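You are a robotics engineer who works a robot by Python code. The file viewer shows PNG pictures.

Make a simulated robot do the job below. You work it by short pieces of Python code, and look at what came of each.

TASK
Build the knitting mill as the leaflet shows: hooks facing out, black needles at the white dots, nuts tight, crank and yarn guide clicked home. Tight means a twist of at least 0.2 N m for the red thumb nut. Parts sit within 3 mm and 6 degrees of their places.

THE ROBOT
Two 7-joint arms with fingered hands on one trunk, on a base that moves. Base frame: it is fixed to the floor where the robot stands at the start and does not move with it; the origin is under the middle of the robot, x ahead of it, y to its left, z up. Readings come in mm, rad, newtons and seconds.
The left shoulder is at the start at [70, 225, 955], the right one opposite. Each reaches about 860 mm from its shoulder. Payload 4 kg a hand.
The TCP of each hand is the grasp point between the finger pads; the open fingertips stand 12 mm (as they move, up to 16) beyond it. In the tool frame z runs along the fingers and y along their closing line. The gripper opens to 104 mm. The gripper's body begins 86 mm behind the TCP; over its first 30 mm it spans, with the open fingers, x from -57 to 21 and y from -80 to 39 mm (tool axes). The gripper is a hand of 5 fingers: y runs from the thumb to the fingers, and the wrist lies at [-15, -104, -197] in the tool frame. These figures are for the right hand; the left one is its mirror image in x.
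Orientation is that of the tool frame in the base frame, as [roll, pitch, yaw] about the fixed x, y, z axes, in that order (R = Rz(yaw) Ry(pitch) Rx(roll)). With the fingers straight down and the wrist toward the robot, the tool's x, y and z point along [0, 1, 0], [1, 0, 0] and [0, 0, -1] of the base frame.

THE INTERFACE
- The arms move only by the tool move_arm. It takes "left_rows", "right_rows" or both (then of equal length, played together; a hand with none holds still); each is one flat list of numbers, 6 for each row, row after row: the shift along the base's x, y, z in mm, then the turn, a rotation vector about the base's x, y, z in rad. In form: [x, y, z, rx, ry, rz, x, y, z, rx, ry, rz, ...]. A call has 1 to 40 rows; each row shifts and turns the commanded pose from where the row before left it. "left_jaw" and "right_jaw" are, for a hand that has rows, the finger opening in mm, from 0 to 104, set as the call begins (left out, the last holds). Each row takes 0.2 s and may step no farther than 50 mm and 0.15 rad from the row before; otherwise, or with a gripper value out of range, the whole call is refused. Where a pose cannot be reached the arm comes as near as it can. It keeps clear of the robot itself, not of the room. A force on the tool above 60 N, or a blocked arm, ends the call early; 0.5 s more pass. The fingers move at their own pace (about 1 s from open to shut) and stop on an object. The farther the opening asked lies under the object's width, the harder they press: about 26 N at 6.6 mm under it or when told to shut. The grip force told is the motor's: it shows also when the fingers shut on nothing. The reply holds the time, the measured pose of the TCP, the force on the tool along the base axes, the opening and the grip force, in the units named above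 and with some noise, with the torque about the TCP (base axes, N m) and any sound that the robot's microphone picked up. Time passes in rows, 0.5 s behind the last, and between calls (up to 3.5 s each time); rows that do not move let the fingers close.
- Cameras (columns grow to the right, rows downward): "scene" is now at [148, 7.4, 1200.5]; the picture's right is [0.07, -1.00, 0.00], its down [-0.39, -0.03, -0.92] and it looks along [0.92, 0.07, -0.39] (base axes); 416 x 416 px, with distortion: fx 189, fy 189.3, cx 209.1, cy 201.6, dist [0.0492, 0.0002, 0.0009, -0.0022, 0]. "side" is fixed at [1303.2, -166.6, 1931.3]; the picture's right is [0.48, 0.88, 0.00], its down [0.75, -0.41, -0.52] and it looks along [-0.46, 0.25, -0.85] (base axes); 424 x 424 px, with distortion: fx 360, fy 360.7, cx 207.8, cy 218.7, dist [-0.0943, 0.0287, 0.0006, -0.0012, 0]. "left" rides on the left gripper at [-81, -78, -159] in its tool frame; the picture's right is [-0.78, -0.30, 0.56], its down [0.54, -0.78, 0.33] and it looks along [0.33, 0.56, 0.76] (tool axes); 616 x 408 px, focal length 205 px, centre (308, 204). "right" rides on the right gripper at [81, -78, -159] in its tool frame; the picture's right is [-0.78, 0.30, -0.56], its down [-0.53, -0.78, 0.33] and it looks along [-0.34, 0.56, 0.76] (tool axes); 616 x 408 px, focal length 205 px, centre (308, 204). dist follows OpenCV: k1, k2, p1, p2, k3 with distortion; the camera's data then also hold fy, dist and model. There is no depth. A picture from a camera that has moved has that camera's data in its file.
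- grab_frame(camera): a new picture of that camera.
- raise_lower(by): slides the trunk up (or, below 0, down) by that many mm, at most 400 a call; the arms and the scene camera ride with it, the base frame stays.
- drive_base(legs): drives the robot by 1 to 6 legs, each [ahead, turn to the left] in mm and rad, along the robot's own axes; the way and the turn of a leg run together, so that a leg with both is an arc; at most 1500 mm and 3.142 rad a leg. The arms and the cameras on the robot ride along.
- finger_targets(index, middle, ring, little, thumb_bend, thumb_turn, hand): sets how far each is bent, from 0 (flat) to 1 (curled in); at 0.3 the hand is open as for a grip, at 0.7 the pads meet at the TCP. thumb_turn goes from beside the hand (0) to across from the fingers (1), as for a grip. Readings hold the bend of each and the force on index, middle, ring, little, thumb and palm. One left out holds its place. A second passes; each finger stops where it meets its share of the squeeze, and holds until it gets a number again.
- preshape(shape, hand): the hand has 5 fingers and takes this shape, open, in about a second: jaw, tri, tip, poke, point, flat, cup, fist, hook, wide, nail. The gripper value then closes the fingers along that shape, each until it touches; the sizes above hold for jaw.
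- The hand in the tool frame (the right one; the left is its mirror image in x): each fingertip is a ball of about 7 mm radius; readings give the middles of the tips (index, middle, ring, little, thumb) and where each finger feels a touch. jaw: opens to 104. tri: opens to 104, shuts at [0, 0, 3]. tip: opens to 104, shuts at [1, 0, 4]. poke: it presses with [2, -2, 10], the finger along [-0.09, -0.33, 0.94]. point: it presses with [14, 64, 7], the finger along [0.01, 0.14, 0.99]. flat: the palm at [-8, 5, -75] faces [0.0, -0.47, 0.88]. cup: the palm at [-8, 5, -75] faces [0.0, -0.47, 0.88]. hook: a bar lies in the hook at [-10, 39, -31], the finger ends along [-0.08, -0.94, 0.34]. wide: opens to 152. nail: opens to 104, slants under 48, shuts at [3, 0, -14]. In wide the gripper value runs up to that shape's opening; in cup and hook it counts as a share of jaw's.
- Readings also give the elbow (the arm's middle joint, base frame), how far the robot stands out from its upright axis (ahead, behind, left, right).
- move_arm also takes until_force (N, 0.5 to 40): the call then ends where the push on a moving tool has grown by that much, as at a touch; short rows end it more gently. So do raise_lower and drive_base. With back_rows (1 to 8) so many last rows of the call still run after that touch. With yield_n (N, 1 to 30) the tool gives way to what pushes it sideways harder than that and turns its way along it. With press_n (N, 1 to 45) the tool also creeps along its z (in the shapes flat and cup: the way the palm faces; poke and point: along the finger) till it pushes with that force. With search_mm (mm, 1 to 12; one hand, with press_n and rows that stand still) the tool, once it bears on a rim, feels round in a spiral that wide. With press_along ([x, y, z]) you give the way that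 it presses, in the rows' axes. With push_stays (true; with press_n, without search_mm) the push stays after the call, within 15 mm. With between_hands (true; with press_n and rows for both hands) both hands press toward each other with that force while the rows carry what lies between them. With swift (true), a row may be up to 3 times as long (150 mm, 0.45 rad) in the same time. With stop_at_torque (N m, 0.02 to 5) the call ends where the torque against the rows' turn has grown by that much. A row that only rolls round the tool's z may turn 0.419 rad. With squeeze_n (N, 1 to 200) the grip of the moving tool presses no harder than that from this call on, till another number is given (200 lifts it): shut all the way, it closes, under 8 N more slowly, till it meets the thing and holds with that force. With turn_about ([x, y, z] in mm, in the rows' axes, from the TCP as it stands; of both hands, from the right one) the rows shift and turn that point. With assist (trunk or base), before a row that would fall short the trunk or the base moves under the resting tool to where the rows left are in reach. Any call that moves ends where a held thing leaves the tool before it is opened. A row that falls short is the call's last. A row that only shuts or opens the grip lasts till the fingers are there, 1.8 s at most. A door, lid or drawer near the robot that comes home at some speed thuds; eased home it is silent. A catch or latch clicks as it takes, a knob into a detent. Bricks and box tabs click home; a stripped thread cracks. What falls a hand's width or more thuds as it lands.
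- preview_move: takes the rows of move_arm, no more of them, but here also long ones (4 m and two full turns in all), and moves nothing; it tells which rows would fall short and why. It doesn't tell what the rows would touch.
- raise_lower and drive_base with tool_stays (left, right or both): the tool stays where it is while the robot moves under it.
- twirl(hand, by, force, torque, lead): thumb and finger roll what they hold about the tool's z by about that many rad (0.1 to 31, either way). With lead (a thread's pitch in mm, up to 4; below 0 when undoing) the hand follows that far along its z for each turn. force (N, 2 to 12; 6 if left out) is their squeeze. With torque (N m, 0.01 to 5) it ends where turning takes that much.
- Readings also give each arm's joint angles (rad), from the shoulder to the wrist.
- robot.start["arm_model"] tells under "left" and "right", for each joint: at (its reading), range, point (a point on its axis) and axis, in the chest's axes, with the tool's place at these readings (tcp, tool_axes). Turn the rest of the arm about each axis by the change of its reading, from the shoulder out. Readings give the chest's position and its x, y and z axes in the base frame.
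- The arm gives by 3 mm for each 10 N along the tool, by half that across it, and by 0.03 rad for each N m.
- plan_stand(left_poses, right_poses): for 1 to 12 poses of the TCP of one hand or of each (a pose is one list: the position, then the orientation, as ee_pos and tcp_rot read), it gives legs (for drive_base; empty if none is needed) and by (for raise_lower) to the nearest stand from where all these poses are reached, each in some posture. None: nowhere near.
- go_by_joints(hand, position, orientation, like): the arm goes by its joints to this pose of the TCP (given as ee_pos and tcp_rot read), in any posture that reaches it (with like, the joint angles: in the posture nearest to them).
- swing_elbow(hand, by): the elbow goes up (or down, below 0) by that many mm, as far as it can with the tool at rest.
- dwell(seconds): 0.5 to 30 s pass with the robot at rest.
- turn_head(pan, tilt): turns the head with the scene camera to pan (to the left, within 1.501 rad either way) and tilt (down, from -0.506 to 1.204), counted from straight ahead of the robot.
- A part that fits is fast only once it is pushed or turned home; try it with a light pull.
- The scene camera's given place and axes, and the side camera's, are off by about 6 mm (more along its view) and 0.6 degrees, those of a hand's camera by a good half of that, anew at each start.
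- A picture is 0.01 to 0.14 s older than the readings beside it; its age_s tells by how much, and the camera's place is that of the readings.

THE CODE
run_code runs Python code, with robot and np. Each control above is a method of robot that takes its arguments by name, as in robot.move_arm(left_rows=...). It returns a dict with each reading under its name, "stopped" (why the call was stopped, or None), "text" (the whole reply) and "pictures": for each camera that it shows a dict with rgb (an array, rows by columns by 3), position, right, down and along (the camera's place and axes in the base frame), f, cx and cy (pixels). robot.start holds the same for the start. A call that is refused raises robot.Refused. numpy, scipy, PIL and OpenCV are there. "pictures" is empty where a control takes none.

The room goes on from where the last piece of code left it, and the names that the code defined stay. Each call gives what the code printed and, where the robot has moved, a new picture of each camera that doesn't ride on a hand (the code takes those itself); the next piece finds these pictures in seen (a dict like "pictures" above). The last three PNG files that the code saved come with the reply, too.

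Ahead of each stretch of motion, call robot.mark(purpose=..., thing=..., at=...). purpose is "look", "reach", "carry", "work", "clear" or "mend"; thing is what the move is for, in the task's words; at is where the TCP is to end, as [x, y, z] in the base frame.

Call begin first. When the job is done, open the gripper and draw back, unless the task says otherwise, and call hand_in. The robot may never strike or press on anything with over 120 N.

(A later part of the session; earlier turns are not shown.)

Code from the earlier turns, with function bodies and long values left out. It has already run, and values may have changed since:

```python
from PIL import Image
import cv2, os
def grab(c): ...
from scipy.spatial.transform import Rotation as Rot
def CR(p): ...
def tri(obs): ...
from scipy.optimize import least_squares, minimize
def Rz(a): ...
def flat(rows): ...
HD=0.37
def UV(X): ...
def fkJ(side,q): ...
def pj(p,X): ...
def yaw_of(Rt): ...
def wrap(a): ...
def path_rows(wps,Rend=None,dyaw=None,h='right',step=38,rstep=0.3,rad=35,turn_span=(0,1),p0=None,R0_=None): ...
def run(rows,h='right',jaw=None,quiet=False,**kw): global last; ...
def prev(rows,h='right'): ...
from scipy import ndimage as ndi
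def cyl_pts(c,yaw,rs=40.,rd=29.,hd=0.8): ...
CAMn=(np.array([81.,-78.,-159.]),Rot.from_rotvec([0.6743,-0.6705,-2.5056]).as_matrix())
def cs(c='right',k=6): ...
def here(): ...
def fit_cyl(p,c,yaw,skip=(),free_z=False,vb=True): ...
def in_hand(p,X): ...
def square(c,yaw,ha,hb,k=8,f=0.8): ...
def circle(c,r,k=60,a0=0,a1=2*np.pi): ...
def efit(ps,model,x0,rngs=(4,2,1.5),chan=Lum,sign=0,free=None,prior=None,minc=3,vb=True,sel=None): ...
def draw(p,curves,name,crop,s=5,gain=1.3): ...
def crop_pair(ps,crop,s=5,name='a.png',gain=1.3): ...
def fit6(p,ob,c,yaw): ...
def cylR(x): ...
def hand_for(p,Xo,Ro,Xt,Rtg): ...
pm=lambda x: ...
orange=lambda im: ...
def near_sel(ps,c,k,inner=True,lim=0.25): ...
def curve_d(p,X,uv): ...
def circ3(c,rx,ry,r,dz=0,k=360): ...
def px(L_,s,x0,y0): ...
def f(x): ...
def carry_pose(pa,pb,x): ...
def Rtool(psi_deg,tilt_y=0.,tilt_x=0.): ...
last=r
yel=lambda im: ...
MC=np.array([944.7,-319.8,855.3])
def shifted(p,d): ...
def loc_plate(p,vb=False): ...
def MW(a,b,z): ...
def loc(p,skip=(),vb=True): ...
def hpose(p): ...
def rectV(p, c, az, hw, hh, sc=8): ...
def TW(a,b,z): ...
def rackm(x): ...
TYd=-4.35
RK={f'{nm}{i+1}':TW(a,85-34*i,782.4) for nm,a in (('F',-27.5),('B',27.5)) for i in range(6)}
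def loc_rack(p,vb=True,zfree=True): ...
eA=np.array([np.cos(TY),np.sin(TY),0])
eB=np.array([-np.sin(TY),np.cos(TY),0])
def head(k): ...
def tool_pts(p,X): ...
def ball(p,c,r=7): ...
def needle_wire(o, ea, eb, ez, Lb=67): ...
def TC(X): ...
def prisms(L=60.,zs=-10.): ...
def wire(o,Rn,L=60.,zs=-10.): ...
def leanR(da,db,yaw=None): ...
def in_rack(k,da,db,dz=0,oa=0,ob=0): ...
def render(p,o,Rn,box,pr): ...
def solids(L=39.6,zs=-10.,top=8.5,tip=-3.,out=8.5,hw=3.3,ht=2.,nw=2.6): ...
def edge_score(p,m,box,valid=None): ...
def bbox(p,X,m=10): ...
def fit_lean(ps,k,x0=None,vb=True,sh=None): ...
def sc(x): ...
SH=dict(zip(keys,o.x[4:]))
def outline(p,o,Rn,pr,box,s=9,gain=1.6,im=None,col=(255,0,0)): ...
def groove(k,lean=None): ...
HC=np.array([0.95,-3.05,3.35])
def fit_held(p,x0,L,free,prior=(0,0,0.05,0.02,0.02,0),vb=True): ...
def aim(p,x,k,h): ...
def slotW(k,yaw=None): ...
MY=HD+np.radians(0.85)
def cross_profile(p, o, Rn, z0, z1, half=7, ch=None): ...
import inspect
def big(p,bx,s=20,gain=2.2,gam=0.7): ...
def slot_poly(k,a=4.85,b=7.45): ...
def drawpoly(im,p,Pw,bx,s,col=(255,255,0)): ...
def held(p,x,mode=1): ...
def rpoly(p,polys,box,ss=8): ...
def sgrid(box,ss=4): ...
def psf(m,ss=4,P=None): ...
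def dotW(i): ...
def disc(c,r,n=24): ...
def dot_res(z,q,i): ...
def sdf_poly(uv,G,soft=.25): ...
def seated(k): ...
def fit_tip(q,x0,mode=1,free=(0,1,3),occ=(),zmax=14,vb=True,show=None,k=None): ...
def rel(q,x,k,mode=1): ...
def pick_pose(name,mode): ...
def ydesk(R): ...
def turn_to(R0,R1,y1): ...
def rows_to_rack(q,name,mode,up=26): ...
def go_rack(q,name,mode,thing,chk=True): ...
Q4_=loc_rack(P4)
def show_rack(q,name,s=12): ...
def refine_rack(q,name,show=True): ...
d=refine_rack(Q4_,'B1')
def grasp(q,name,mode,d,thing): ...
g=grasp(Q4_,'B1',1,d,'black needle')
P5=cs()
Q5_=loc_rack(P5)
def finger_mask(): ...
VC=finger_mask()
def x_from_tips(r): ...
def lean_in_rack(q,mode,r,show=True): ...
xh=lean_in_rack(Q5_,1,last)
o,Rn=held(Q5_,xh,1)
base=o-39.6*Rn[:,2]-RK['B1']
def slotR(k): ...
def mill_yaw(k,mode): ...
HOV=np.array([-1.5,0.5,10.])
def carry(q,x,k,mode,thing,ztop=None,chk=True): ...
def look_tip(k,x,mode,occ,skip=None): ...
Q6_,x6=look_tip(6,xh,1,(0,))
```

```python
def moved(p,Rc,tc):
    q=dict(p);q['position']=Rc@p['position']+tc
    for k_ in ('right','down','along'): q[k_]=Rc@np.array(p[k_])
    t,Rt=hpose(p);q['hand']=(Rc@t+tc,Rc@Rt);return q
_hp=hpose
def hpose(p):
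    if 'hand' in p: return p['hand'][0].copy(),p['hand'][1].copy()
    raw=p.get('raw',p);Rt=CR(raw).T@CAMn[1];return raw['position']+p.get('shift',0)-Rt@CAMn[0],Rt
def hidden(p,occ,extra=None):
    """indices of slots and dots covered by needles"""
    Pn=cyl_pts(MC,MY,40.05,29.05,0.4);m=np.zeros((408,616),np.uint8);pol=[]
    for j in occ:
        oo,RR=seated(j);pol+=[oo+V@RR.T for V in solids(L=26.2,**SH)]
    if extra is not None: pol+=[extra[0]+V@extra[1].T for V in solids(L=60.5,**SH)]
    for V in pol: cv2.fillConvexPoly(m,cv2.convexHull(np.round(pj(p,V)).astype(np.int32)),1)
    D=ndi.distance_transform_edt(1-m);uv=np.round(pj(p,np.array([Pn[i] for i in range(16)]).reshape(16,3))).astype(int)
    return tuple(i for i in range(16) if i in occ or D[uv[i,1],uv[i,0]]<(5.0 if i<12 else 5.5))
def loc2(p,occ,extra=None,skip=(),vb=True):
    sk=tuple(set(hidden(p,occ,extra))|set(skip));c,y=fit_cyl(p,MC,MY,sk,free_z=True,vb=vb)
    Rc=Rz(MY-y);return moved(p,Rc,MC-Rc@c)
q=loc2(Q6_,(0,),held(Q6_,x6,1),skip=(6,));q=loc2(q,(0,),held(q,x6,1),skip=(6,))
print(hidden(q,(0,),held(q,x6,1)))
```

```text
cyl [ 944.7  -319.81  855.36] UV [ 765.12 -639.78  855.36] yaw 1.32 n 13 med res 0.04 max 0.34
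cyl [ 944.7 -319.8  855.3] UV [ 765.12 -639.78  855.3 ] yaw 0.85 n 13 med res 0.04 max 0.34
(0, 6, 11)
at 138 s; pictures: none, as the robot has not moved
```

```python
src=inspect.getsource(fit_tip)
src=src.replace("""        cf=np.linalg.solve(Ao.T@Ao+1e-3*np.eye(A.shape[-1]),Ao.T@I[ok])
        if ret: return x,A@cf,cf
        return np.concatenate([(Ao@cf-I[ok]).ravel(),""","""        A2=ndi.gaussian_filter(A,(CB,CB,0),mode='nearest');A2o=A2[ok];J=I@YC.T;E=1e-3*np.eye(A.shape[-1])
        c1=np.linalg.solve(Ao.T@Ao+E,Ao.T@J[ok][:,:1]);c2=np.linalg.solve(A2o.T@A2o+E,A2o.T@J[ok][:,1:])
        Mj=np.concatenate([A@c1,A2@c2],-1)
        if ret: return x,Mj@np.linalg.inv(YC).T,c1
        return np.concatenate([((Mj-J)[ok]*[1.4,1,1]).ravel(),""")
YC=np.array([[.299,.587,.114],[-.169,-.331,.5],[.5,-.419,-.081]]);CB=0.8
fit_tip_src=src;exec(src)
for CB in (0.01,0.5,0.8,1.1):
    x=fit_tip(q,x6,1,free=(0,1,2),occ=(0,),show=1.5);rel(q,x,6)
```

```text
tip fit [0.051, 0.073, -0.016, 0.0, 1.95, 60.5] rms 4.86 n 162
tip-slot [-4.69  0.6   7.41] along ray to top [-1.44  3.61  0.  ] lean [-0.02  0.  ] twist -2.2
tip fit [0.051, 0.073, -0.016, 0.0, 1.95, 60.5] rms 4.69 n 162
tip-slot [-4.69  0.6   7.41] along ray to top [-1.44  3.61  0.  ] lean [-0.02  0.  ] twist -2.2
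tip fit [0.051, 0.073, -0.017, 0.0, 1.95, 60.5] rms 4.54 n 162
tip-slot [-4.7   0.59  7.41] along ray to top [-1.44  3.6   0.  ] lean [-0.02  0.  ] twist -2.2
tip fit [0.051, 0.073, -0.016, 0.0, 1.95, 60.5] rms 4.43 n 162
tip-slot [-4.7   0.59  7.41] along ray to top [-1.45  3.6   0.  ] lean [-0.02  0.  ] twist -2.2
at 138 s; pictures: tip.png
```

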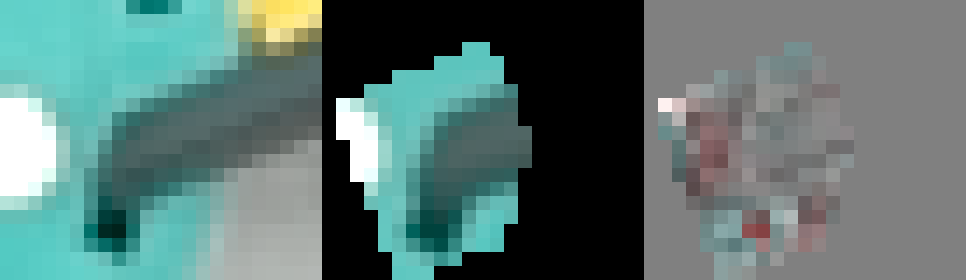

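```python
CB=1.0
def look_tip(k,x,mode,occ,search=True):
    p=cs(k=8);x=x.copy();x[3:5]=x_from_tips(last)
    q=loc2(p,occ,held(p,x,mode),skip=(k,),vb=False);q=loc2(q,occ,held(q,x,mode),skip=(k,))
    print('tips',last['right_fingertips'][0],last['right_fingertips'][4],last['right_finger forces'])
    b=(258,222,316,278);S=solids(L=x[5],**SH)
    if search:
        f=lambda z:-edge_score(q,render(q,*held(q,x+np.array([z[0]*.02,z[1]*.02,0,0,0,0]),mode),b,S),b,VC)
        c=[(f(z),z) for z in [(i,j) for i in np.arange(-3,3.1,.75) for j in np.arange(-3,3.1,.75)]];z=min(c)[1]
        x[:2]+=np.array(z)*.02
    x[2]=0.02
    for _ in range(2): x1=fit_tip(q,x,mode,free=(0,1,2),occ=occ,show=1.5,vb=_==1);x[:2]=x1[:2]
    rel(q,x1,k,mode)
    im=outline(q,*held(q,x1,mode),S,b,16,im=big(q,b,16,gain=1.4,gam=.8));drawpoly(im,q,slot_poly(k),b,16);Image.fromarray(im).save('a0.png')
    return q,x1
Q7_,x7=look_tip(6,x,1,(0,),search=False);print(hpose(Q7_)[0],hpose(q)[0])
```

```text
cyl [ 944.7 -319.8  855.3] UV [ 765.13 -639.78  855.3 ] yaw 0.85 n 13 med res 0.04 max 0.35
tips [1.7, 6.5, 4.1] [1.0, -7.7, 3.0] [6.3, 0.0, 0.0, 0.0, 6.3, 0.0]
tip fit [0.051, 0.073, -0.004, 0.0, 1.95, 60.5] rms 4.41 n 165
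tip-slot [-4.69  0.58  7.42] along ray to top [-1.44  3.59  0.  ] lean [-0.02  0.  ] twist -1.5
[ 910.17 -335.24  928.06] [ 910.17 -335.24  928.05]
at 138 s; pictures: tip.png, a0.png
```

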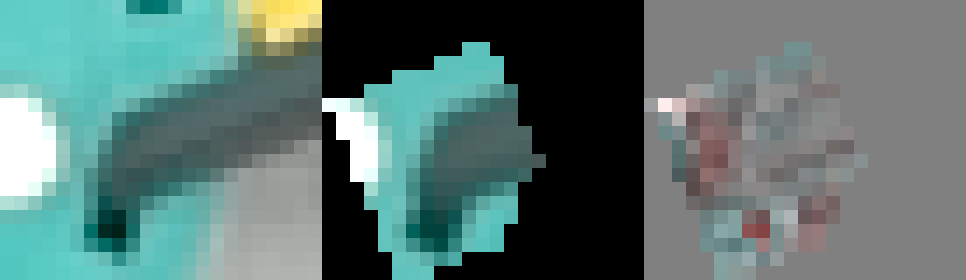

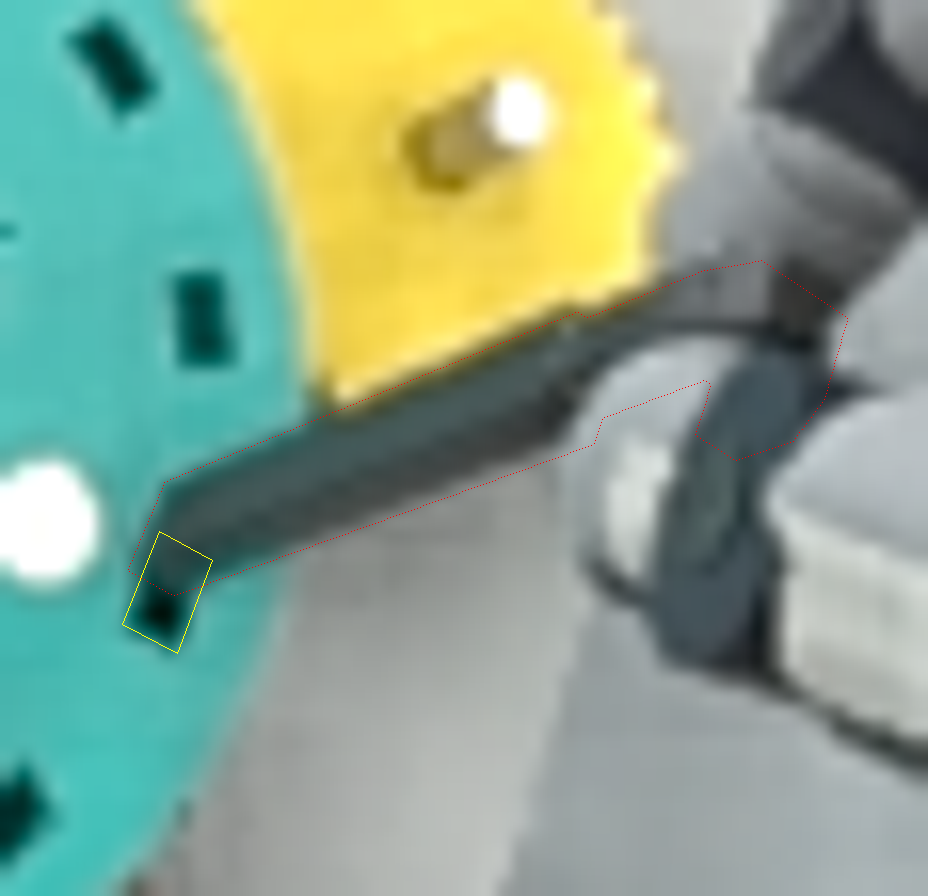

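```python
def steer(q,x,k,mode,hs,ns,fix_twist=True):
    """rows that take the needle's end along the line of sight through the heights hs"""
    o,Rn=held(q,x,mode);tip=o-x[5]*Rn[:,2];t0,R0=hpose(q);ray=tip-q['position'];ray/=-ray[2]
    tw=wrap(np.arctan2(Rn[1,0],Rn[0,0])-MY-k*np.pi/6);rz=-tw*0.8 if (fix_twist and abs(tw)>np.radians(2.5)) else 0
    rows=[];cur=t0.copy()
    for i,(h,n) in enumerate(zip(hs,ns)):
        T=slotW(k)-ray*h if h>-3 else slotW(k)+[0,0,h]
        tg=T+Rz(rz)@(t0-tip)
        rows+=[[*((tg-cur)/n),0,0,rz/n if i==0 else 0]]*n;cur=tg
    return rows,cur
rows,tg=steer(Q7_,x7,6,1,[2.5],[3]);print(np.round(rows,2),tg)
robot.mark(purpose='carry',thing='black needle',at=tg.round().tolist())
r=run(rows,quiet=True)
Q8_,x8=look_tip(6,x7,1,(0,),search=False);print(hpose(Q8_)[0]-tg)
```

```text
[[-1.31  0.04 -1.64  0.    0.    0.  ]
 [-1.31  0.04 -1.64  0.    0.    0.  ]
 [-1.31  0.04 -1.64  0.    0.    0.  ]] [ 906.24 -335.11  923.14]
cyl [ 944.7 -319.8  855.3] UV [ 765.13 -639.78  855.3 ] yaw 0.85 n 13 med res 0.08 max 0.99
tips [1.7, 6.5, 4.1] [1.0, -7.7, 3.0] [6.3, 0.0, 0.1, 0.1, 6.3, 0.0]
tip fit [0.054, 0.071, 0.122, 0.0, 1.95, 60.5] rms 3.57 n 152
tip-slot [-0.21 -1.66  2.88] along ray to top [ 1.05 -0.49  0.  ] lean [-0.02 -0.  ] twist 5.8
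[-1.15  0.05  0.38]
at 139 s; pictures: scene, side, tip.png, a0.png
```

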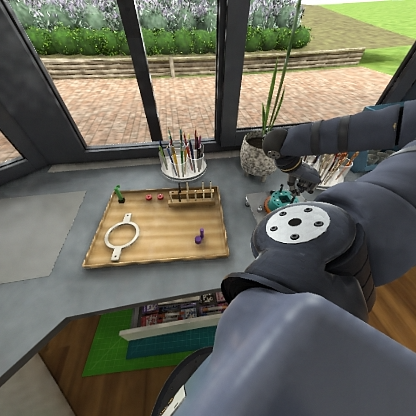

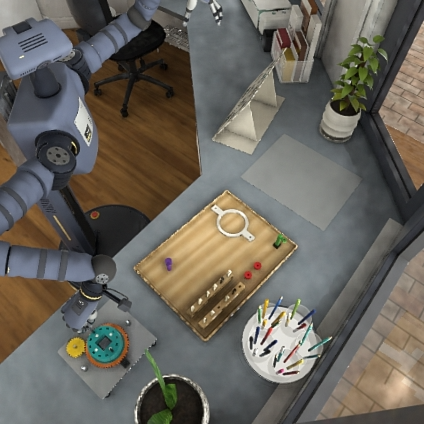

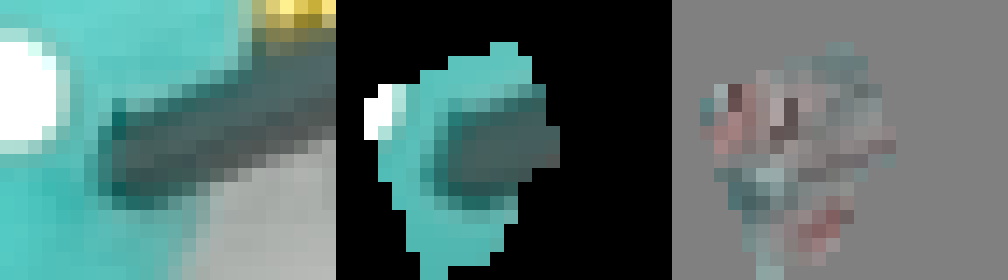

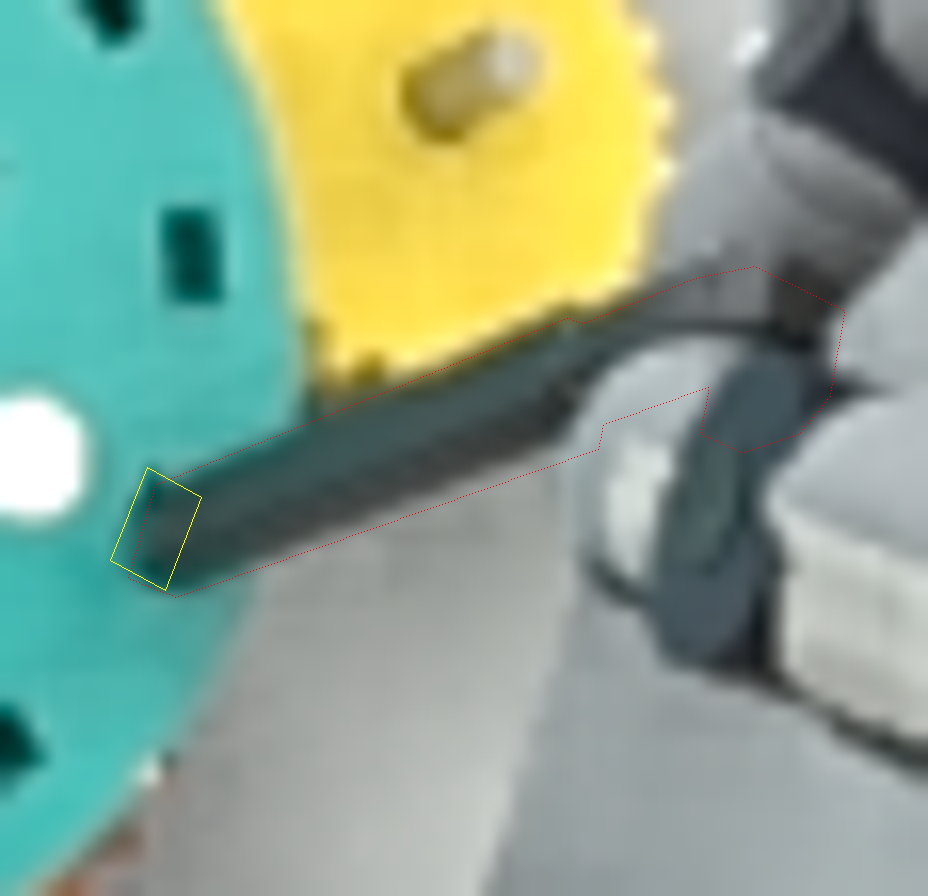

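```python
p=cs(k=6);q=loc2(p,(0,),held(p,x7,1),skip=(6,),vb=False);q=loc2(q,(0,),held(q,x7,1),skip=(6,));rel(q,x7,6);print(hpose(q)[0]-hpose(Q8_)[0])
rows,tg=steer(q,x7,6,1,[1.3,-1.5,-8,-36],[2,3,3,6]);print(np.round(rows,2)[:,:3].tolist())
robot.mark(purpose='carry',thing='black needle',at=(tg+[0,0,2]).round().tolist())
r=run(rows,until_force=2)
def check(k,x,mode,occ):
    p=cs(k=6);q=loc2(p,occ,held(p,x,mode),skip=(k,),vb=False);q=loc2(q,occ,held(q,x,mode),skip=(k,));rel(q,x,k,mode)
    print('tips',last['right_fingertips'][0],last['right_fingertips'][4],last['right_finger forces'])
    b=(250,215,326,278);im=big(q,b,13,gain=1.4,gam=.8);drawpoly(im,q,slot_poly(k),b,13);Image.fromarray(im).save('a0.png');return q
Q9_=check(6,x7,1,(0,))
```

```text
cyl [ 944.7 -319.8  855.3] UV [ 765.13 -639.78  855.3 ] yaw 0.85 n 13 med res 0.07 max 0.99
tip-slot [-0.03 -1.39  2.87] along ray to top [ 1.23 -0.22  0.  ] lean [-0.02 -0.  ] twist -1.4
[-0.  0. -0.]
[[0.41, -0.3, -0.79], [0.41, -0.3, -0.79], [-0.24, -0.51, -0.93], [-0.24, -0.51, -0.93], [-0.24, -0.51, -0.93], [0.13, 0.27, -2.17], [0.13, 0.27, -2.17], [0.13, 0.27, -2.17], [0.0, 0.0, -4.67], [0.0, 0.0, -4.67], [0.0, 0.0, -4.67], [0.0, 0.0, -4.67], [0.0, 0.0, -4.67], [0.0, 0.0, -4.67]]
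t=142.2 stopped=stopped in row 14 (right hand): the force on the tool changed by as much as was asked; the commanded pose now lies on the row's line, as far along as the tool got
 right: pos [ 905.  -337.5  886.3] rot [3.067, 0.074, 0.368] F [-0.9  0.   1. ] T [ 0.   -0.02 -0.04] gap 0.0 grip 7.2 ff [6.6, 0.0, 0.0, 0.0, 6.6, 0.0] q [ 0.98  2.09 -1.52  2.12  1.16 -1.63  2.49] elbow [ 748.1 -466.2 1237.8]
  > right joints allow a turn about the tool's z of: [0.698, -6.283]
  > stopped in row 14 (right hand): the force on the tool changed by as much as was asked; the commanded pose now lies on the row's line, as far along as the tool got
cyl [ 944.7 -319.8  855.3] UV [ 765.13 -639.78  855.3 ] yaw 0.85 n 12 med res 0.11 max 0.31
tip-slot [  0.37  -0.6  -34.37] along ray to top [-14.69 -14.65   0.  ] lean [-0.02 -0.  ] twist -1.5
tips [1.7, 6.5, 4.1] [1.0, -7.7, 3.0] [6.6, 0.0, 0.0, 0.0, 6.6, 0.0]
at 142 s; pictures: scene, side, a0.png
```

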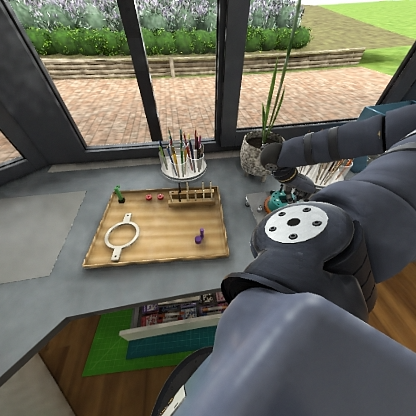

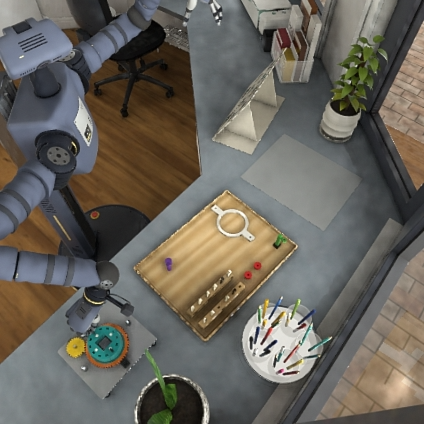

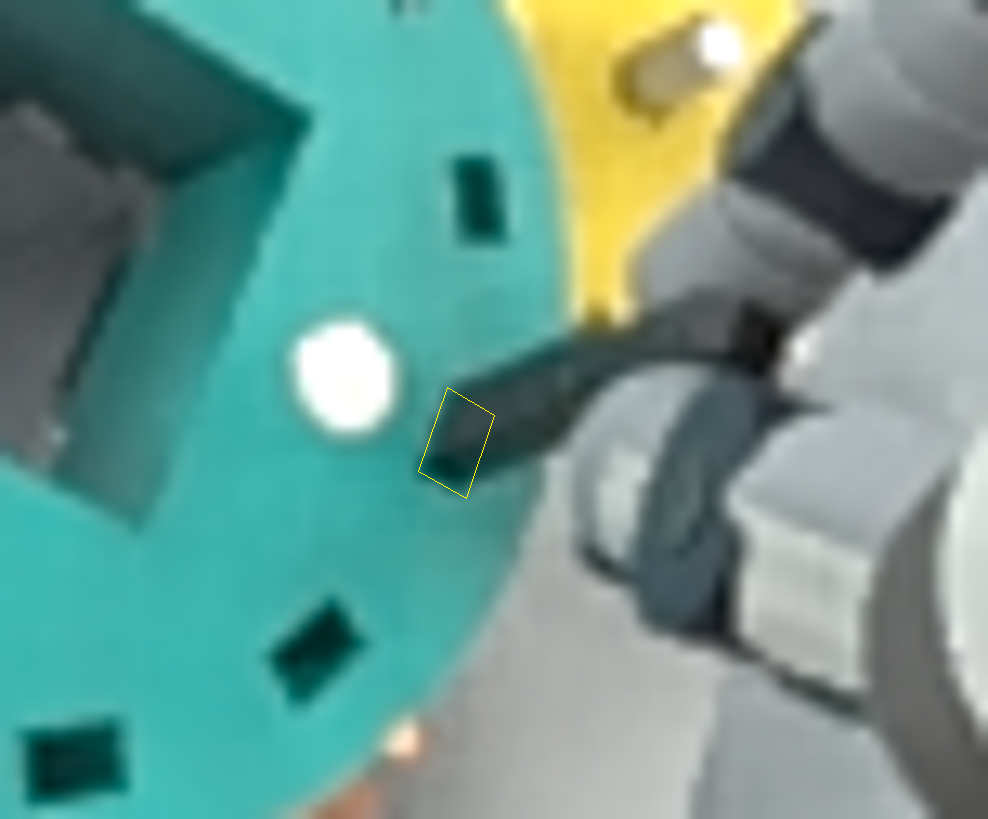

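```python
GP=np.array([0.6,-1.0,3.5]);OCC=[0,6]
r=go_rack(Q9_,'F2',-1,'black needle')
if r is not None:
    P=cs();Q=loc_rack(P);d=refine_rack(Q,'F2');print(hpose(Q)[0],pick_pose('F2',-1)[0])
    Image.fromarray(P['rgb']).resize((1232,816),Image.BICUBIC).save('a1.png')
```

```text
13 rows: right hand would fall short: row 12, 13 (row 12: joint 1, 2 at its end (1 is at the shoulder); short by 16.0 mm and 0.0 rad; another posture of the arm reaches the last pose; with assist the robot looks for a place from which the rows are in reach)
right fingertips at the last pose, as now bent (base frame): [[929.0, 85.0, 841.0], [917.0, 92.0, 904.0], [900.0, 89.0, 910.0], [889.0, 85.0, 916.0], [924.0, 99.0, 842.0]]
at 142 s; pictures: scene, side
```

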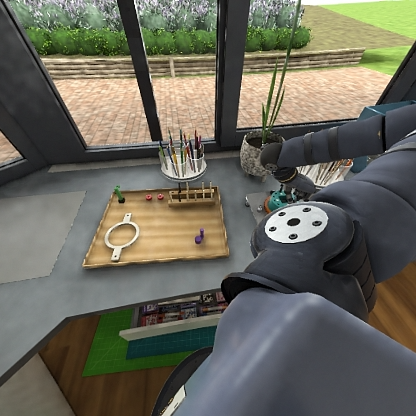

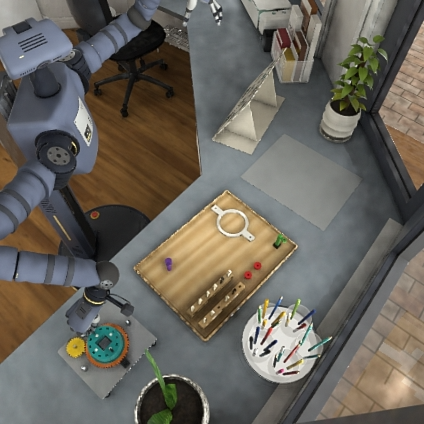

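```python
print([ (j['range']) for j in robot.start['arm_model']['right']['joints']] if 'joints' in robot.start['arm_model']['right'] else robot.start['arm_model']['right'])
def long_prev(poses,q=None,tag=''):
    """preview a chain of (pos,R,yaw) poses from here"""
    t0,R0=hpose(q) if q is not None else here();rows=[]
    for t1,R1,y in poses:
        dy=np.radians(y-y0_(R0)) if y is not None else wrap(yaw_of(R1)-yaw_of(R0))
        dy=dy+wrap(yaw_of(R1)-yaw_of(R0)-dy);n=max(1,int(np.ceil(abs(dy)/0.8)));rest=Rot.from_matrix(Rz(-dy)@R1@R0.T).as_rotvec()
        Rs=[Rz(dy*a)@Rot.from_rotvec(rest*a).as_matrix() for a in np.linspace(0,1,n+1)]
        rows+=[[*((t1-t0)/n),*Rot.from_matrix(Rs[i+1]@Rs[i].T).as_rotvec()] for i in range(n)];t0,R0=t1,R1
    t=robot.preview_move(right_rows=flat(rows))['text'];print(tag,len(rows),t.split('\n')[0][:330])
def y0_(R):
    y=ydesk(R);return y+360 if y<-150 else y
def atrack(n,m,dz=0): t,R=pick_pose(n,m);return (t+[0,0,dz],R,TYd+90*m)
def atmill(k,m,z,y=None):
    y=mill_yaw(k,m) if y is None else y;t=slotW(k).copy();t[2]=z;return (t,Rtool(y),y)
up=atmill(6,1,930)
for n in ['F2','B2','F3','F4','F5','F6','B3','B5','B6']:
    long_prev([up,atrack(n,-1,60),atrack(n,-1)],Q9_,n+' B')
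long_prev([up,atrack('F2',1,60),atrack('F2',1),atrack('F2',1,100),atmill(3,1,960),atmill(3,1,885)],Q9_,'F2 A k3')
```

```text
{'at': [1.98793, 0.86499, -0.98, 1.89124, 1.55614, -2.0101, 0.98018], 'range': [[-1.15192, 2.96706], [-0.40143, 2.56563], [-2.56563, 2.56563], [0.03491, 2.51327], [-2.86234, 2.86234], [-2.00713, 2.00713], [-3.00197, 3.00197]], 'point': [[69.8, -155.0, 0.1], [69.8, -225.0, 0.1], [128.6, -300.4, 26.1], [272.6, -465.4, 102.1], [300.7, -402.0, 175.8], [331.7, -243.6, 311.5], [364.8, -243.6, 267.6]], 'axis': [[0.0, -1.0, 0.0], [0.4054, 0.0, -0.9142], [0.593, -0.7611, 0.2629], [-0.7242, -0.3613, 0.5874], [0.1474, 0.751, 0.6437], [0.663, -0.5579, 0.4992], [0.6016, 0.0003, -0.7988]], 'slides': [False, False, False, False, False, False, False], 'tcp': [436.2, -228.5, 114.2], 'tool_axes': [[0.0009, 1.0, 0.001], [1.0, -0.0009, -0.0002], [-0.0002, 0.001, -1.0]]}
F2 B 3 every row is in reach
B2 B 3 every row is in reach
F3 B 3 every row is in reach
F4 B 3 every row is in reach
F5 B 3 every row is in reach
F6 B 3 every row is in reach
B3 B 3 every row is in reach
B5 B 3 every row is in reach
B6 B 3 every row is in reach
F2 A k3 11 every row is in reach
at 142 s; pictures: scene, side
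```

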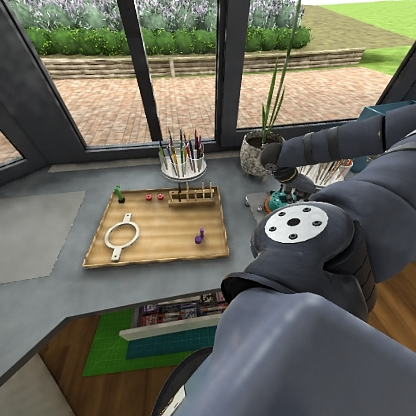

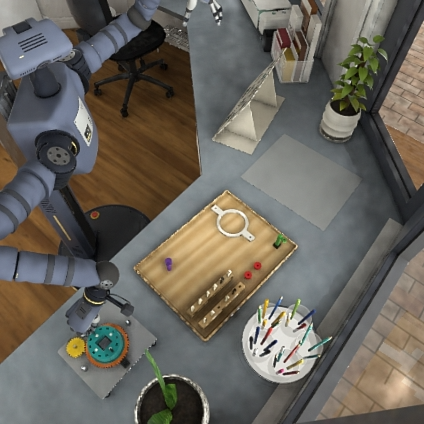

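```python
def rows_to_rack(q,name,mode,up=26,step=45,zmid=62):
    t0,R0=hpose(q);t1,R1=pick_pose(name,mode);hov=t1+[0,0,18]
    ztr=max(t0[2]+up+8,925)
    mid=hov.copy();mid[2]=t1[2]+zmid
    wps=[np.array([t0[0],t0[1],ztr]),mid,hov]
    L=ztr-t0[2]+np.linalg.norm(mid-wps[0])+zmid-18
    return path_rows(wps,R1,dyaw=turn_to(R0,R1,TYd+90*mode),p0=t0,R0_=R0,rad=30,step=step,turn_span=((ztr-t0[2]-10)/L,1-30/L)),hov
for nm in ('F2','B2'):
  for st in (38,30,22):
    rows,hov=rows_to_rack(Q9_,nm,-1,step=st);print(nm,st,end=' ');t=robot.preview_move(right_rows=flat(rows+[[0,0,-9,0,0,0]]*2))['text'];print(len(rows),t.split('\n')[0][:200])
print(robot.preview_move(right_rows=flat(rows))['text'])
```

```text
F2 38 15 right hand would fall short: row 14, 15, 16, 17 (row 14: joint 1, 2 at its end (1 is at the shoulder); short by 18.0 mm and 0.0 rad; another posture of the arm reaches the last pose; with assist the r
F2 30 18 right hand would fall short: row 17, 18, 19, 20 (row 17: joint 1, 2 at its end (1 is at the shoulder); short by 25.0 mm and 0.0 rad; another posture of the arm reaches the last pose; with assist the r
F2 22 24 right hand would fall short: row 22, 23, 24, 25, 26 (row 22: joint 1, 2 at its end (1 is at the shoulder); short by 7.0 mm and 0.0 rad; another posture of the arm reaches the last pose; with assist th
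B2 38 15 right hand would fall short: row 13, 14, 15, 16, 17 (row 13: joint 1, 2 at its end (1 is at the shoulder); short by 22.0 mm and 0.0 rad; another posture of the arm reaches the last pose; with assist t
B2 30 19 right hand would fall short: row 16, 17, 18, 19, 20, 21 (row 16: joint 1, 2 at its end (1 is at the shoulder); short by 6.0 mm and 0.0 rad; another posture of the arm reaches the last pose; with assis
B2 22 25 right hand would fall short: row 22, 23, 24, 25, 26, 27 (row 22: joint 1, 2 at its end (1 is at the shoulder); short by 23.0 mm and 0.0 rad; another posture of the arm reaches the last pose; with assi
right hand would fall short: row 22, 23, 24, 25 (row 22: joint 1, 2 at its end (1 is at the shoulder); short by 23.0 mm and 0.0 rad; another posture of the arm reaches the last pose; with assist the robot looks for a place from which the rows are in reach)
right fingertips at the last pose, as now bent (base frame): [[981.0, 102.0, 842.0], [968.0, 108.0, 905.0], [952.0, 105.0, 911.0], [940.0, 101.0, 917.0], [975.0, 116.0, 843.0]]
at 142 s; pictures: scene, side
```

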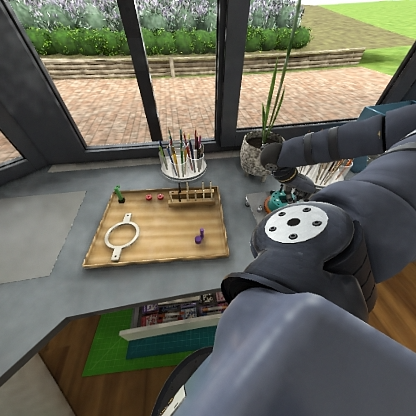

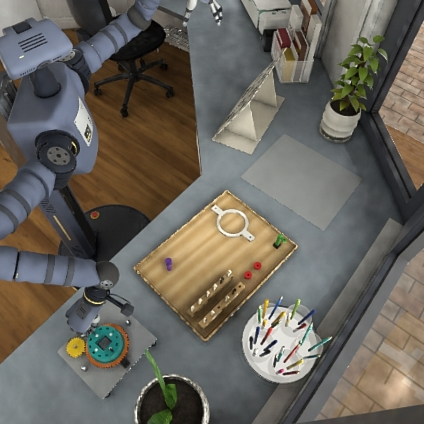

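```python
CH=np.array(last['chest position']);CA=np.array(last['chest axes']);LIM=np.array(robot.start['arm_model']['right']['range'])
def family(t,R,q0,n=60):
    tc=CA@(t-CH);Rc=CA@R;out=[]
    def solve(q):
        for _ in range(60):
            x,B,J,P_,W_=fkJ('right',q);e=np.concatenate([tc-x,300*cv2.Rodrigues(Rc@B.T)[0].ravel()])
            if np.linalg.norm(e)<.2: return q,J,P_
            dq=J.T@np.linalg.solve(J@J.T+30*np.eye(6),e);q=q+dq*min(1,.3/abs(dq).max())
        return None
    s=solve(np.array(q0,float))
    if s is None: return []
    for sg in (1,-1):
        q,J,P_=s;pv=None;o=[]
        for i in range(n):
            nv=np.linalg.svd(J)[2][-1]
            if pv is None: nv*=sg
            elif nv@pv<0: nv=-nv
            pv=nv;s2=solve(q+nv*.12)
            if s2 is None: break
            q,J,P_=s2;o.append((q.copy(),P_[3]@CA+CH))
        out=out[::-1]+o if sg==-1 else o
    return out
def show_family(tag,t,R,q0):
    f=family(t,R,q0);print(tag)
    ok=[(min((q-LIM[:,0]).min(),(LIM[:,1]-q).min()),q,e) for q,e in f]
    ok=[a for a in ok if a[0]>-0.05]
    for m,q,e in ok[::max(1,len(ok)//6)]: print('   ',round(m,2),q.round(2).tolist(),e.round().tolist())
qn=last['right_joint angles']
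for n in ('F2','F5','B6'): show_family(n+' B',*atrack(n,-1)[:2],[1.3,1.0,-1.2,1.2,1.2,-1.5,2.2])
show_family('k3 A',*atmill(3,1,890)[:2],[1.16,1.96,-1.67,1.17,2.58,-1.39,-2.5])
show_family('k4 A',*atmill(4,1,890,-149)[:2],qn)
show_family('k5 A',*atmill(5,1,890,-119)[:2],qn)
show_family('k3 A-',*atmill(3,1,890,-179)[:2],qn)
```

```text
F2 B
    0.01 [1.7, -0.07, 2.37, 1.06, -2.85, -1.18, 2.03] [644.0, 67.0, 1186.0]
    0.19 [1.48, -0.21, 1.87, 1.06, -2.31, -1.33, 1.78] [605.0, 79.0, 1120.0]
    0.18 [1.2, -0.22, 1.32, 1.06, -1.82, -1.58, 1.64] [596.0, 62.0, 1043.0]
    0.13 [0.96, -0.08, 0.78, 1.06, -1.33, -1.88, 1.64] [622.0, 20.0, 977.0]
    0.05 [1.28, 0.79, -1.48, 1.06, 1.17, -1.96, 2.69] [820.0, -110.0, 1087.0]
    0.27 [1.59, 0.75, -2.09, 1.06, 1.58, -1.73, 2.74] [818.0, -89.0, 1150.0]
F5 B
    0.02 [1.88, 0.92, -2.55, 1.35, 1.69, -1.51, 2.75] [839.0, -153.0, 1204.0]
    0.24 [1.53, 1.07, -1.93, 1.35, 1.38, -1.77, 2.74] [850.0, -191.0, 1141.0]
    0.01 [1.04, 1.07, -1.2, 1.35, 1.06, -2.0, 2.65] [843.0, -209.0, 1075.0]
    0.17 [0.82, -0.03, 0.84, 1.35, -1.3, -1.84, 1.38] [628.0, -11.0, 941.0]
    0.21 [1.13, -0.19, 1.33, 1.35, -1.74, -1.47, 1.36] [601.0, 51.0, 1020.0]
    0.21 [1.46, -0.19, 1.83, 1.35, -2.2, -1.15, 1.51] [613.0, 76.0, 1116.0]
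    0.12 [1.73, -0.05, 2.27, 1.35, -2.74, -0.94, 1.8] [653.0, 62.0, 1197.0]
B6 B
    -0.01 [1.71, 0.16, 2.31, 1.13, -2.87, -1.0, 1.82] [711.0, 31.0, 1188.0]
    0.41 [1.43, 0.01, 1.8, 1.13, -2.22, -1.19, 1.51] [673.0, 51.0, 1106.0]
    0.43 [1.09, 0.03, 1.24, 1.13, -1.63, -1.53, 1.38] [666.0, 21.0, 1011.0]
    0.12 [0.81, 0.23, 0.68, 1.13, -1.04, -1.89, 1.47] [698.0, -53.0, 947.0]
    0.0 [0.89, 1.01, -0.86, 1.13, 0.77, -2.0, 2.36] [834.0, -204.0, 1047.0]
    0.22 [1.35, 1.08, -1.67, 1.13, 1.22, -1.79, 2.51] [849.0, -196.0, 1117.0]
    0.16 [1.76, 0.98, -2.41, 1.13, 1.6, -1.54, 2.55] [845.0, -164.0, 1178.0]
k3 A
    -0.02 [1.83, 1.86, -1.94, 1.47, 1.78, -2.03, -2.69] [790.0, -433.0, 1129.0]
    0.06 [1.54, 1.84, -1.77, 1.47, 1.86, -1.94, -2.72] [794.0, -431.0, 1154.0]
    0.14 [1.26, 1.83, -1.58, 1.47, 1.93, -1.87, -2.74] [797.0, -425.0, 1177.0]
    0.21 [0.87, 1.85, -1.33, 1.47, 2.04, -1.77, -2.79] [800.0, -414.0, 1205.0]
    0.17 [0.59, 1.87, -1.15, 1.47, 2.13, -1.69, -2.83] [803.0, -401.0, 1228.0]
    0.11 [0.3, 1.92, -1.01, 1.47, 2.24, -1.6, -2.89] [806.0, -382.0, 1253.0]
    0.02 [0.03, 2.0, -0.9, 1.47, 2.38, -1.5, -2.98] [809.0, -353.0, 1279.0]
k4 A
    -0.05 [0.01, 2.09, -0.89, 1.72, 2.11, -1.38, 3.05] [798.0, -345.0, 1308.0]
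    0.02 [-0.15, 2.16, -0.86, 1.72, 2.22, -1.29, 2.98] [798.0, -315.0, 1324.0]
    0.1 [-0.3, 2.24, -0.85, 1.72, 2.35, -1.2, 2.9] [797.0, -282.0, 1337.0]
    0.2 [-0.43, 2.31, -0.85, 1.72, 2.48, -1.12, 2.8] [796.0, -247.0, 1344.0]
    0.18 [-0.55, 2.39, -0.87, 1.72, 2.63, -1.05, 2.69] [793.0, -213.0, 1346.0]
    0.08 [-0.66, 2.45, -0.9, 1.72, 2.78, -1.0, 2.57] [790.0, -180.0, 1343.0]
k5 A
    -0.04 [1.72, 2.03, -1.88, 1.97, 1.23, -2.05, 2.79] [753.0, -477.0, 1131.0]
    0.15 [1.26, 2.0, -1.61, 1.97, 1.38, -1.85, 2.85] [763.0, -465.0, 1192.0]
    0.12 [0.7, 2.03, -1.27, 1.97, 1.54, -1.59, 2.88] [773.0, -432.0, 1259.0]
    0.14 [0.24, 2.13, -1.05, 1.97, 1.7, -1.34, 2.86] [778.0, -380.0, 1314.0]
    0.22 [-0.17, 2.29, -0.93, 1.97, 1.92, -1.04, 2.79] [779.0, -298.0, 1357.0]
    0.09 [-0.5, 2.47, -0.92, 1.97, 2.23, -0.76, 2.59] [774.0, -206.0, 1369.0]
    -0.05 [-0.73, 2.62, -0.96, 1.97, 2.63, -0.59, 2.29] [765.0, -132.0, 1355.0]
k3 A-
    -0.01 [-0.46, 2.21, -0.85, 1.47, 2.78, -1.32, 3.01] [812.0, -263.0, 1315.0]
    0.01 [-0.52, 2.24, -0.86, 1.47, 2.86, -1.3, 2.95] [812.0, -246.0, 1317.0]
at 142 s; pictures: none, as the robot has not moved
```

```python
def pv(rows,tag):
    t=robot.preview_move(right_rows=flat(rows[:40]))['text'];print(tag,len(rows),t.split('\n')[0][:130])
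for nm in ('F3','F4','F5','F6','B3','B5','B6'):
    rows,hov=rows_to_rack(Q9_,nm,-1,step=42);pv(rows+[[0,0,-9,0,0,0]]*2,nm)
t0,R0=hpose(Q9_)
for nm in ('F2','B2'):
  for ym in (-70,-50):
    t1,R1=pick_pose(nm,-1);m=t1+[0,-120,80];Rm=Rtool(ym)
    rows=path_rows([[t0[0],t0[1],925],m],Rm,p0=t0,R0_=R0,step=42,turn_span=(.1,1))+path_rows([t1+[0,0,60],t1],R1,p0=m,R0_=Rm,turn_span=(0,.8));pv(rows,nm+str(ym))
```

```text
F3 15 right hand would fall short: row 13, 14, 15 (row 13: joint 1, 2 at its end (1 is at the shoulder); short by 8.0 mm and 0.0 rad; an
F4 14 every row is in reach
F5 13 every row is in reach
F6 12 every row is in reach
B3 15 right hand would fall short: row 12, 13, 14, 15 (row 12: joint 1, 2 at its end (1 is at the shoulder); short by 29.0 mm and 0.0 ra
B5 14 every row is in reach
B6 13 every row is in reach
F2-70 16 every row is in reach
F2-50 18 every row is in reach
B2-70 16 every row is in reach
B2-50 18 every row is in reach
at 142 s; pictures: scene, side
```

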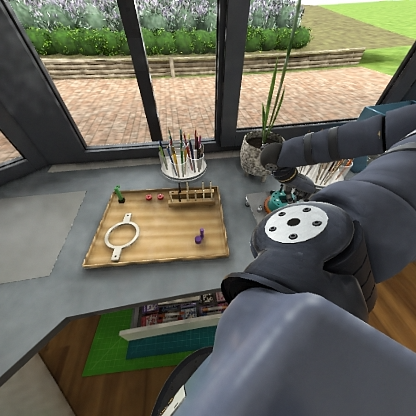

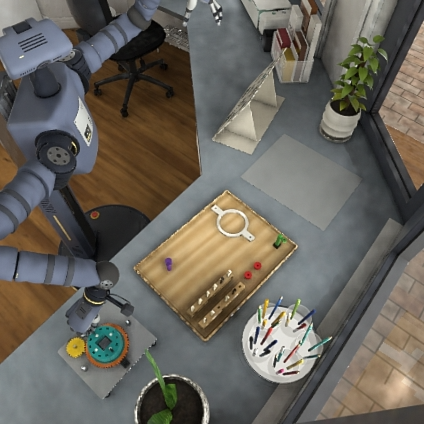

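```python
Sc=grab('scene');Sd=grab('side')
a=Image.fromarray(Sc['rgb']).crop((220,0,340,190)).resize((600,950),Image.BICUBIC);b=Image.fromarray(Sd['rgb']).crop((110,324,230,424)).resize((720,600),Image.BICUBIC)
im=Image.new('RGB',(1320,950));im.paste(a,(0,0));im.paste(b,(600,0));im.save('a0.png')
```

```text
at 142 s; pictures: a0.png
```

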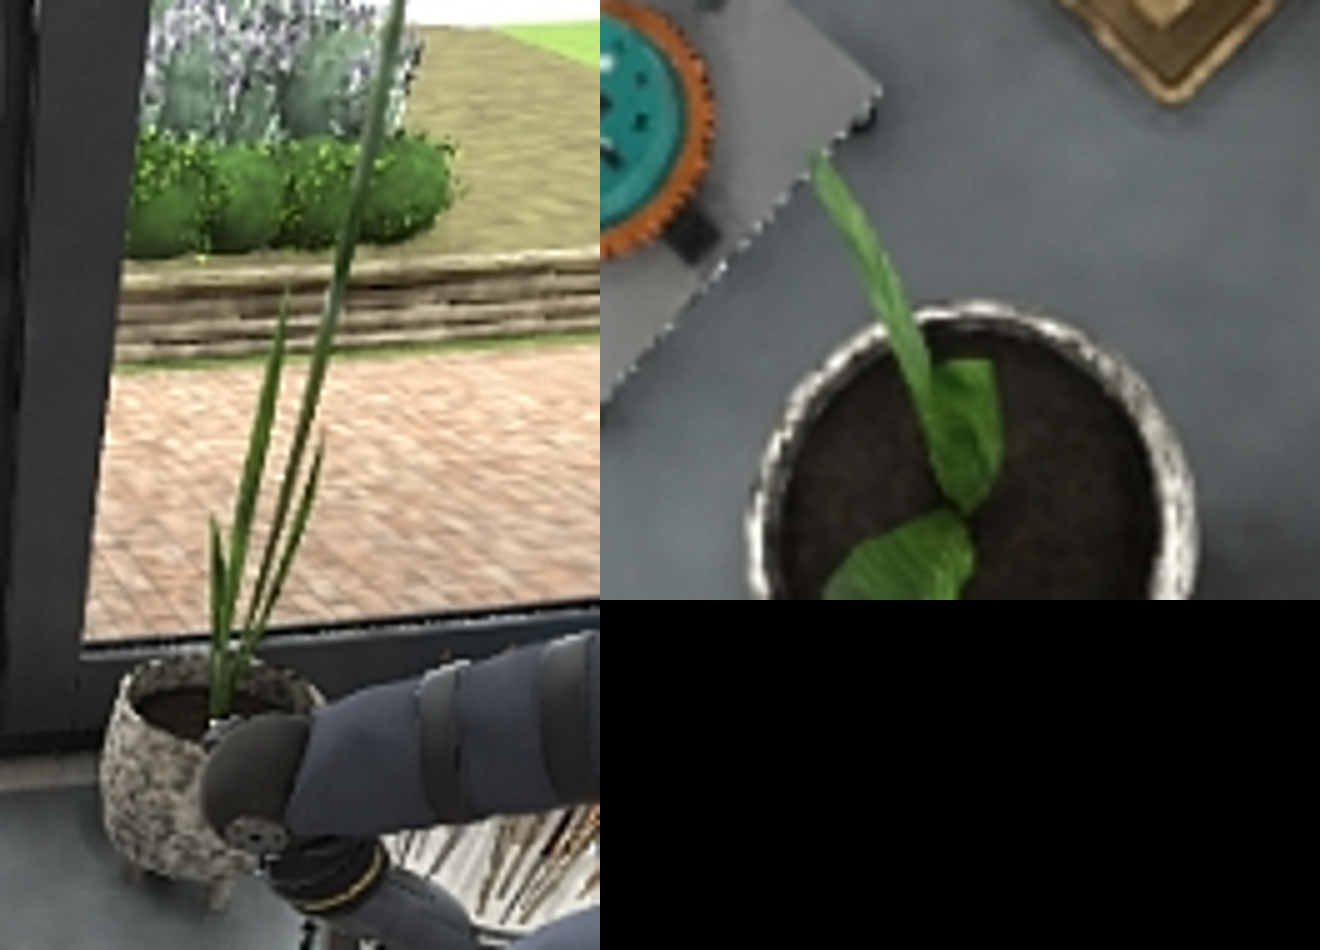

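```python
for s in [(288,285),(325,430),(213,515),(400,0)]:
    X,e=tri([(Sc,220+s[0]/5,s[1]/5),(Sd,110+(815-600)/6,324+150/6)]);print(s,UV(X).round(),e)
X,e=tri([(Sc,220+225/5,725/5),(Sd,110+(965-600)/6,324+510/6)]);print('root',UV(X).round(),e)
```

```text
(288, 285) [ 979. -592. 1249.] [2.1, 2.1]
(325, 430) [ 953. -605. 1182.] [16.1, 16.1]
(213, 515) [ 954. -576. 1134.] [14.0, 14.0]
(400, 0) [1000. -611. 1356.] [13.5, 13.5]
root [1046. -647.  926.] [3.4, 3.4]
at 142 s; pictures: none, as the robot has not moved
```

```python
def at_rack(name):
    global P,Q
    P=cs();Q=loc_rack(P);d=refine_rack(Q,name);print('hover',hpose(Q)[0].round(1))
    return Q,d
r=go_rack(Q9_,'F2',1,'black needle')
if r is not None:
    Q,d=at_rack('F2')
```

```text
25 rows: every row is in reach
open [0.1, 14.1, 4.9] [0.4, -14.9, 3.5] 11.1
t=149.2 stopped=None
 right: pos [926.7  92.  843.4] rot [-3.14, -0.003, -2.839] F [-0.2 -0.3 -0.2] T [ 0.02  0.01 -0.02] gap 11.0 grip 0.0 ff [0.0, 0.1, 0.1, 0.0, 0.1, 0.0] q [ 0.87  1.29 -1.02  1.38  1.9  -0.93 -0.86] elbow [ 845.4 -283.2 1095.8]
  > right joints allow a turn about the tool's z of: [3.665, -2.094]
  n [145] med 0.07 inl 140
  rack shift [-0.53 -0.73  1.85] yaw 0.06
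needle fit [-1.27 -0.84  0.19 -0.11] head off a,b -1.12 -0.93 score 0.644
hover [924.4  92.  846.9]
at 149 s; pictures: scene, side, a0.png
```

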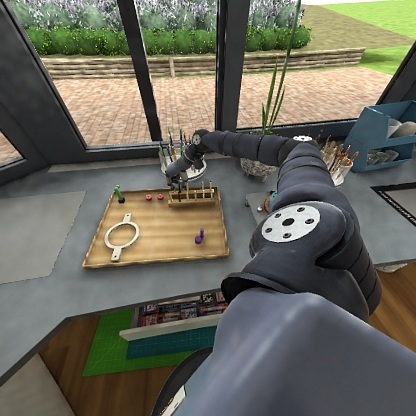

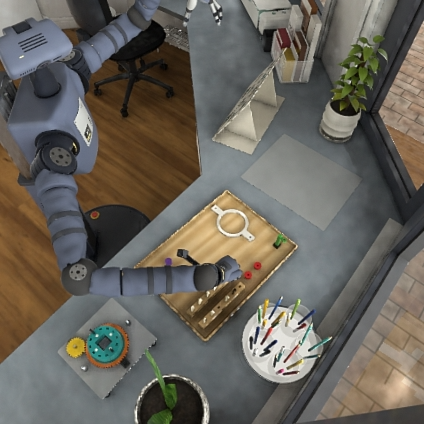

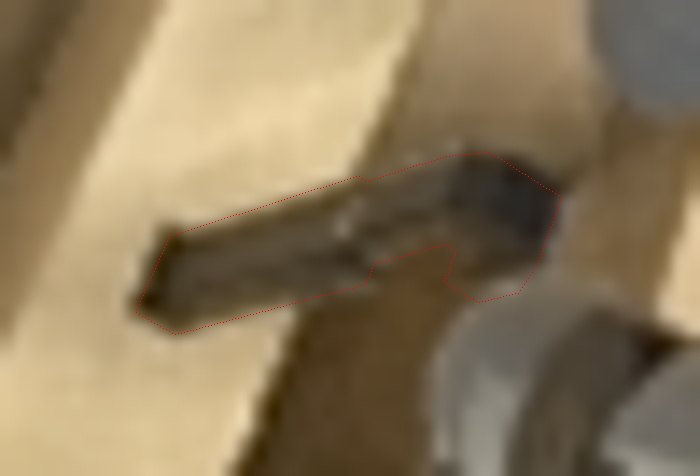

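```python
def pick(Q,name,mode,d,thing):
    g=grasp(Q,name,mode,d,thing)
    if g is None: return None,None
    p=cs();q=loc_rack(p,vb=False);print('at',(hpose(q)[0]-g[0]).round(2))
    x=lean_in_rack(q,mode,last);o,Rn=held(q,x,mode);base=o-39.6*Rn[:,2]-RK[name];print('base',round(base@eA,2),round(base@eB,2),round(base[2],2))
    return q,x
Qg,xh=pick(Q,'F2',1,d,'black needle')
```

```text
t 152.0 gap 1.5 ff [7.3, 0.0, 0.1, 0.0, 7.0, 0.0] tips [1.5, 6.1, 4.1] [0.6, -9.0, 2.9] touch [0.8, 2.1, 4.2] [0.7, -3.8, 3.5] F [0.0, 0.6, 0.4]
at [-1.01  0.24  0.21]
in hand [0.034, -0.021, 0.02, -0.32, 1.136, 60.5] score 0.749
base -0.59 -0.59 0.33
at 152 s; pictures: scene, side, a0.png
```

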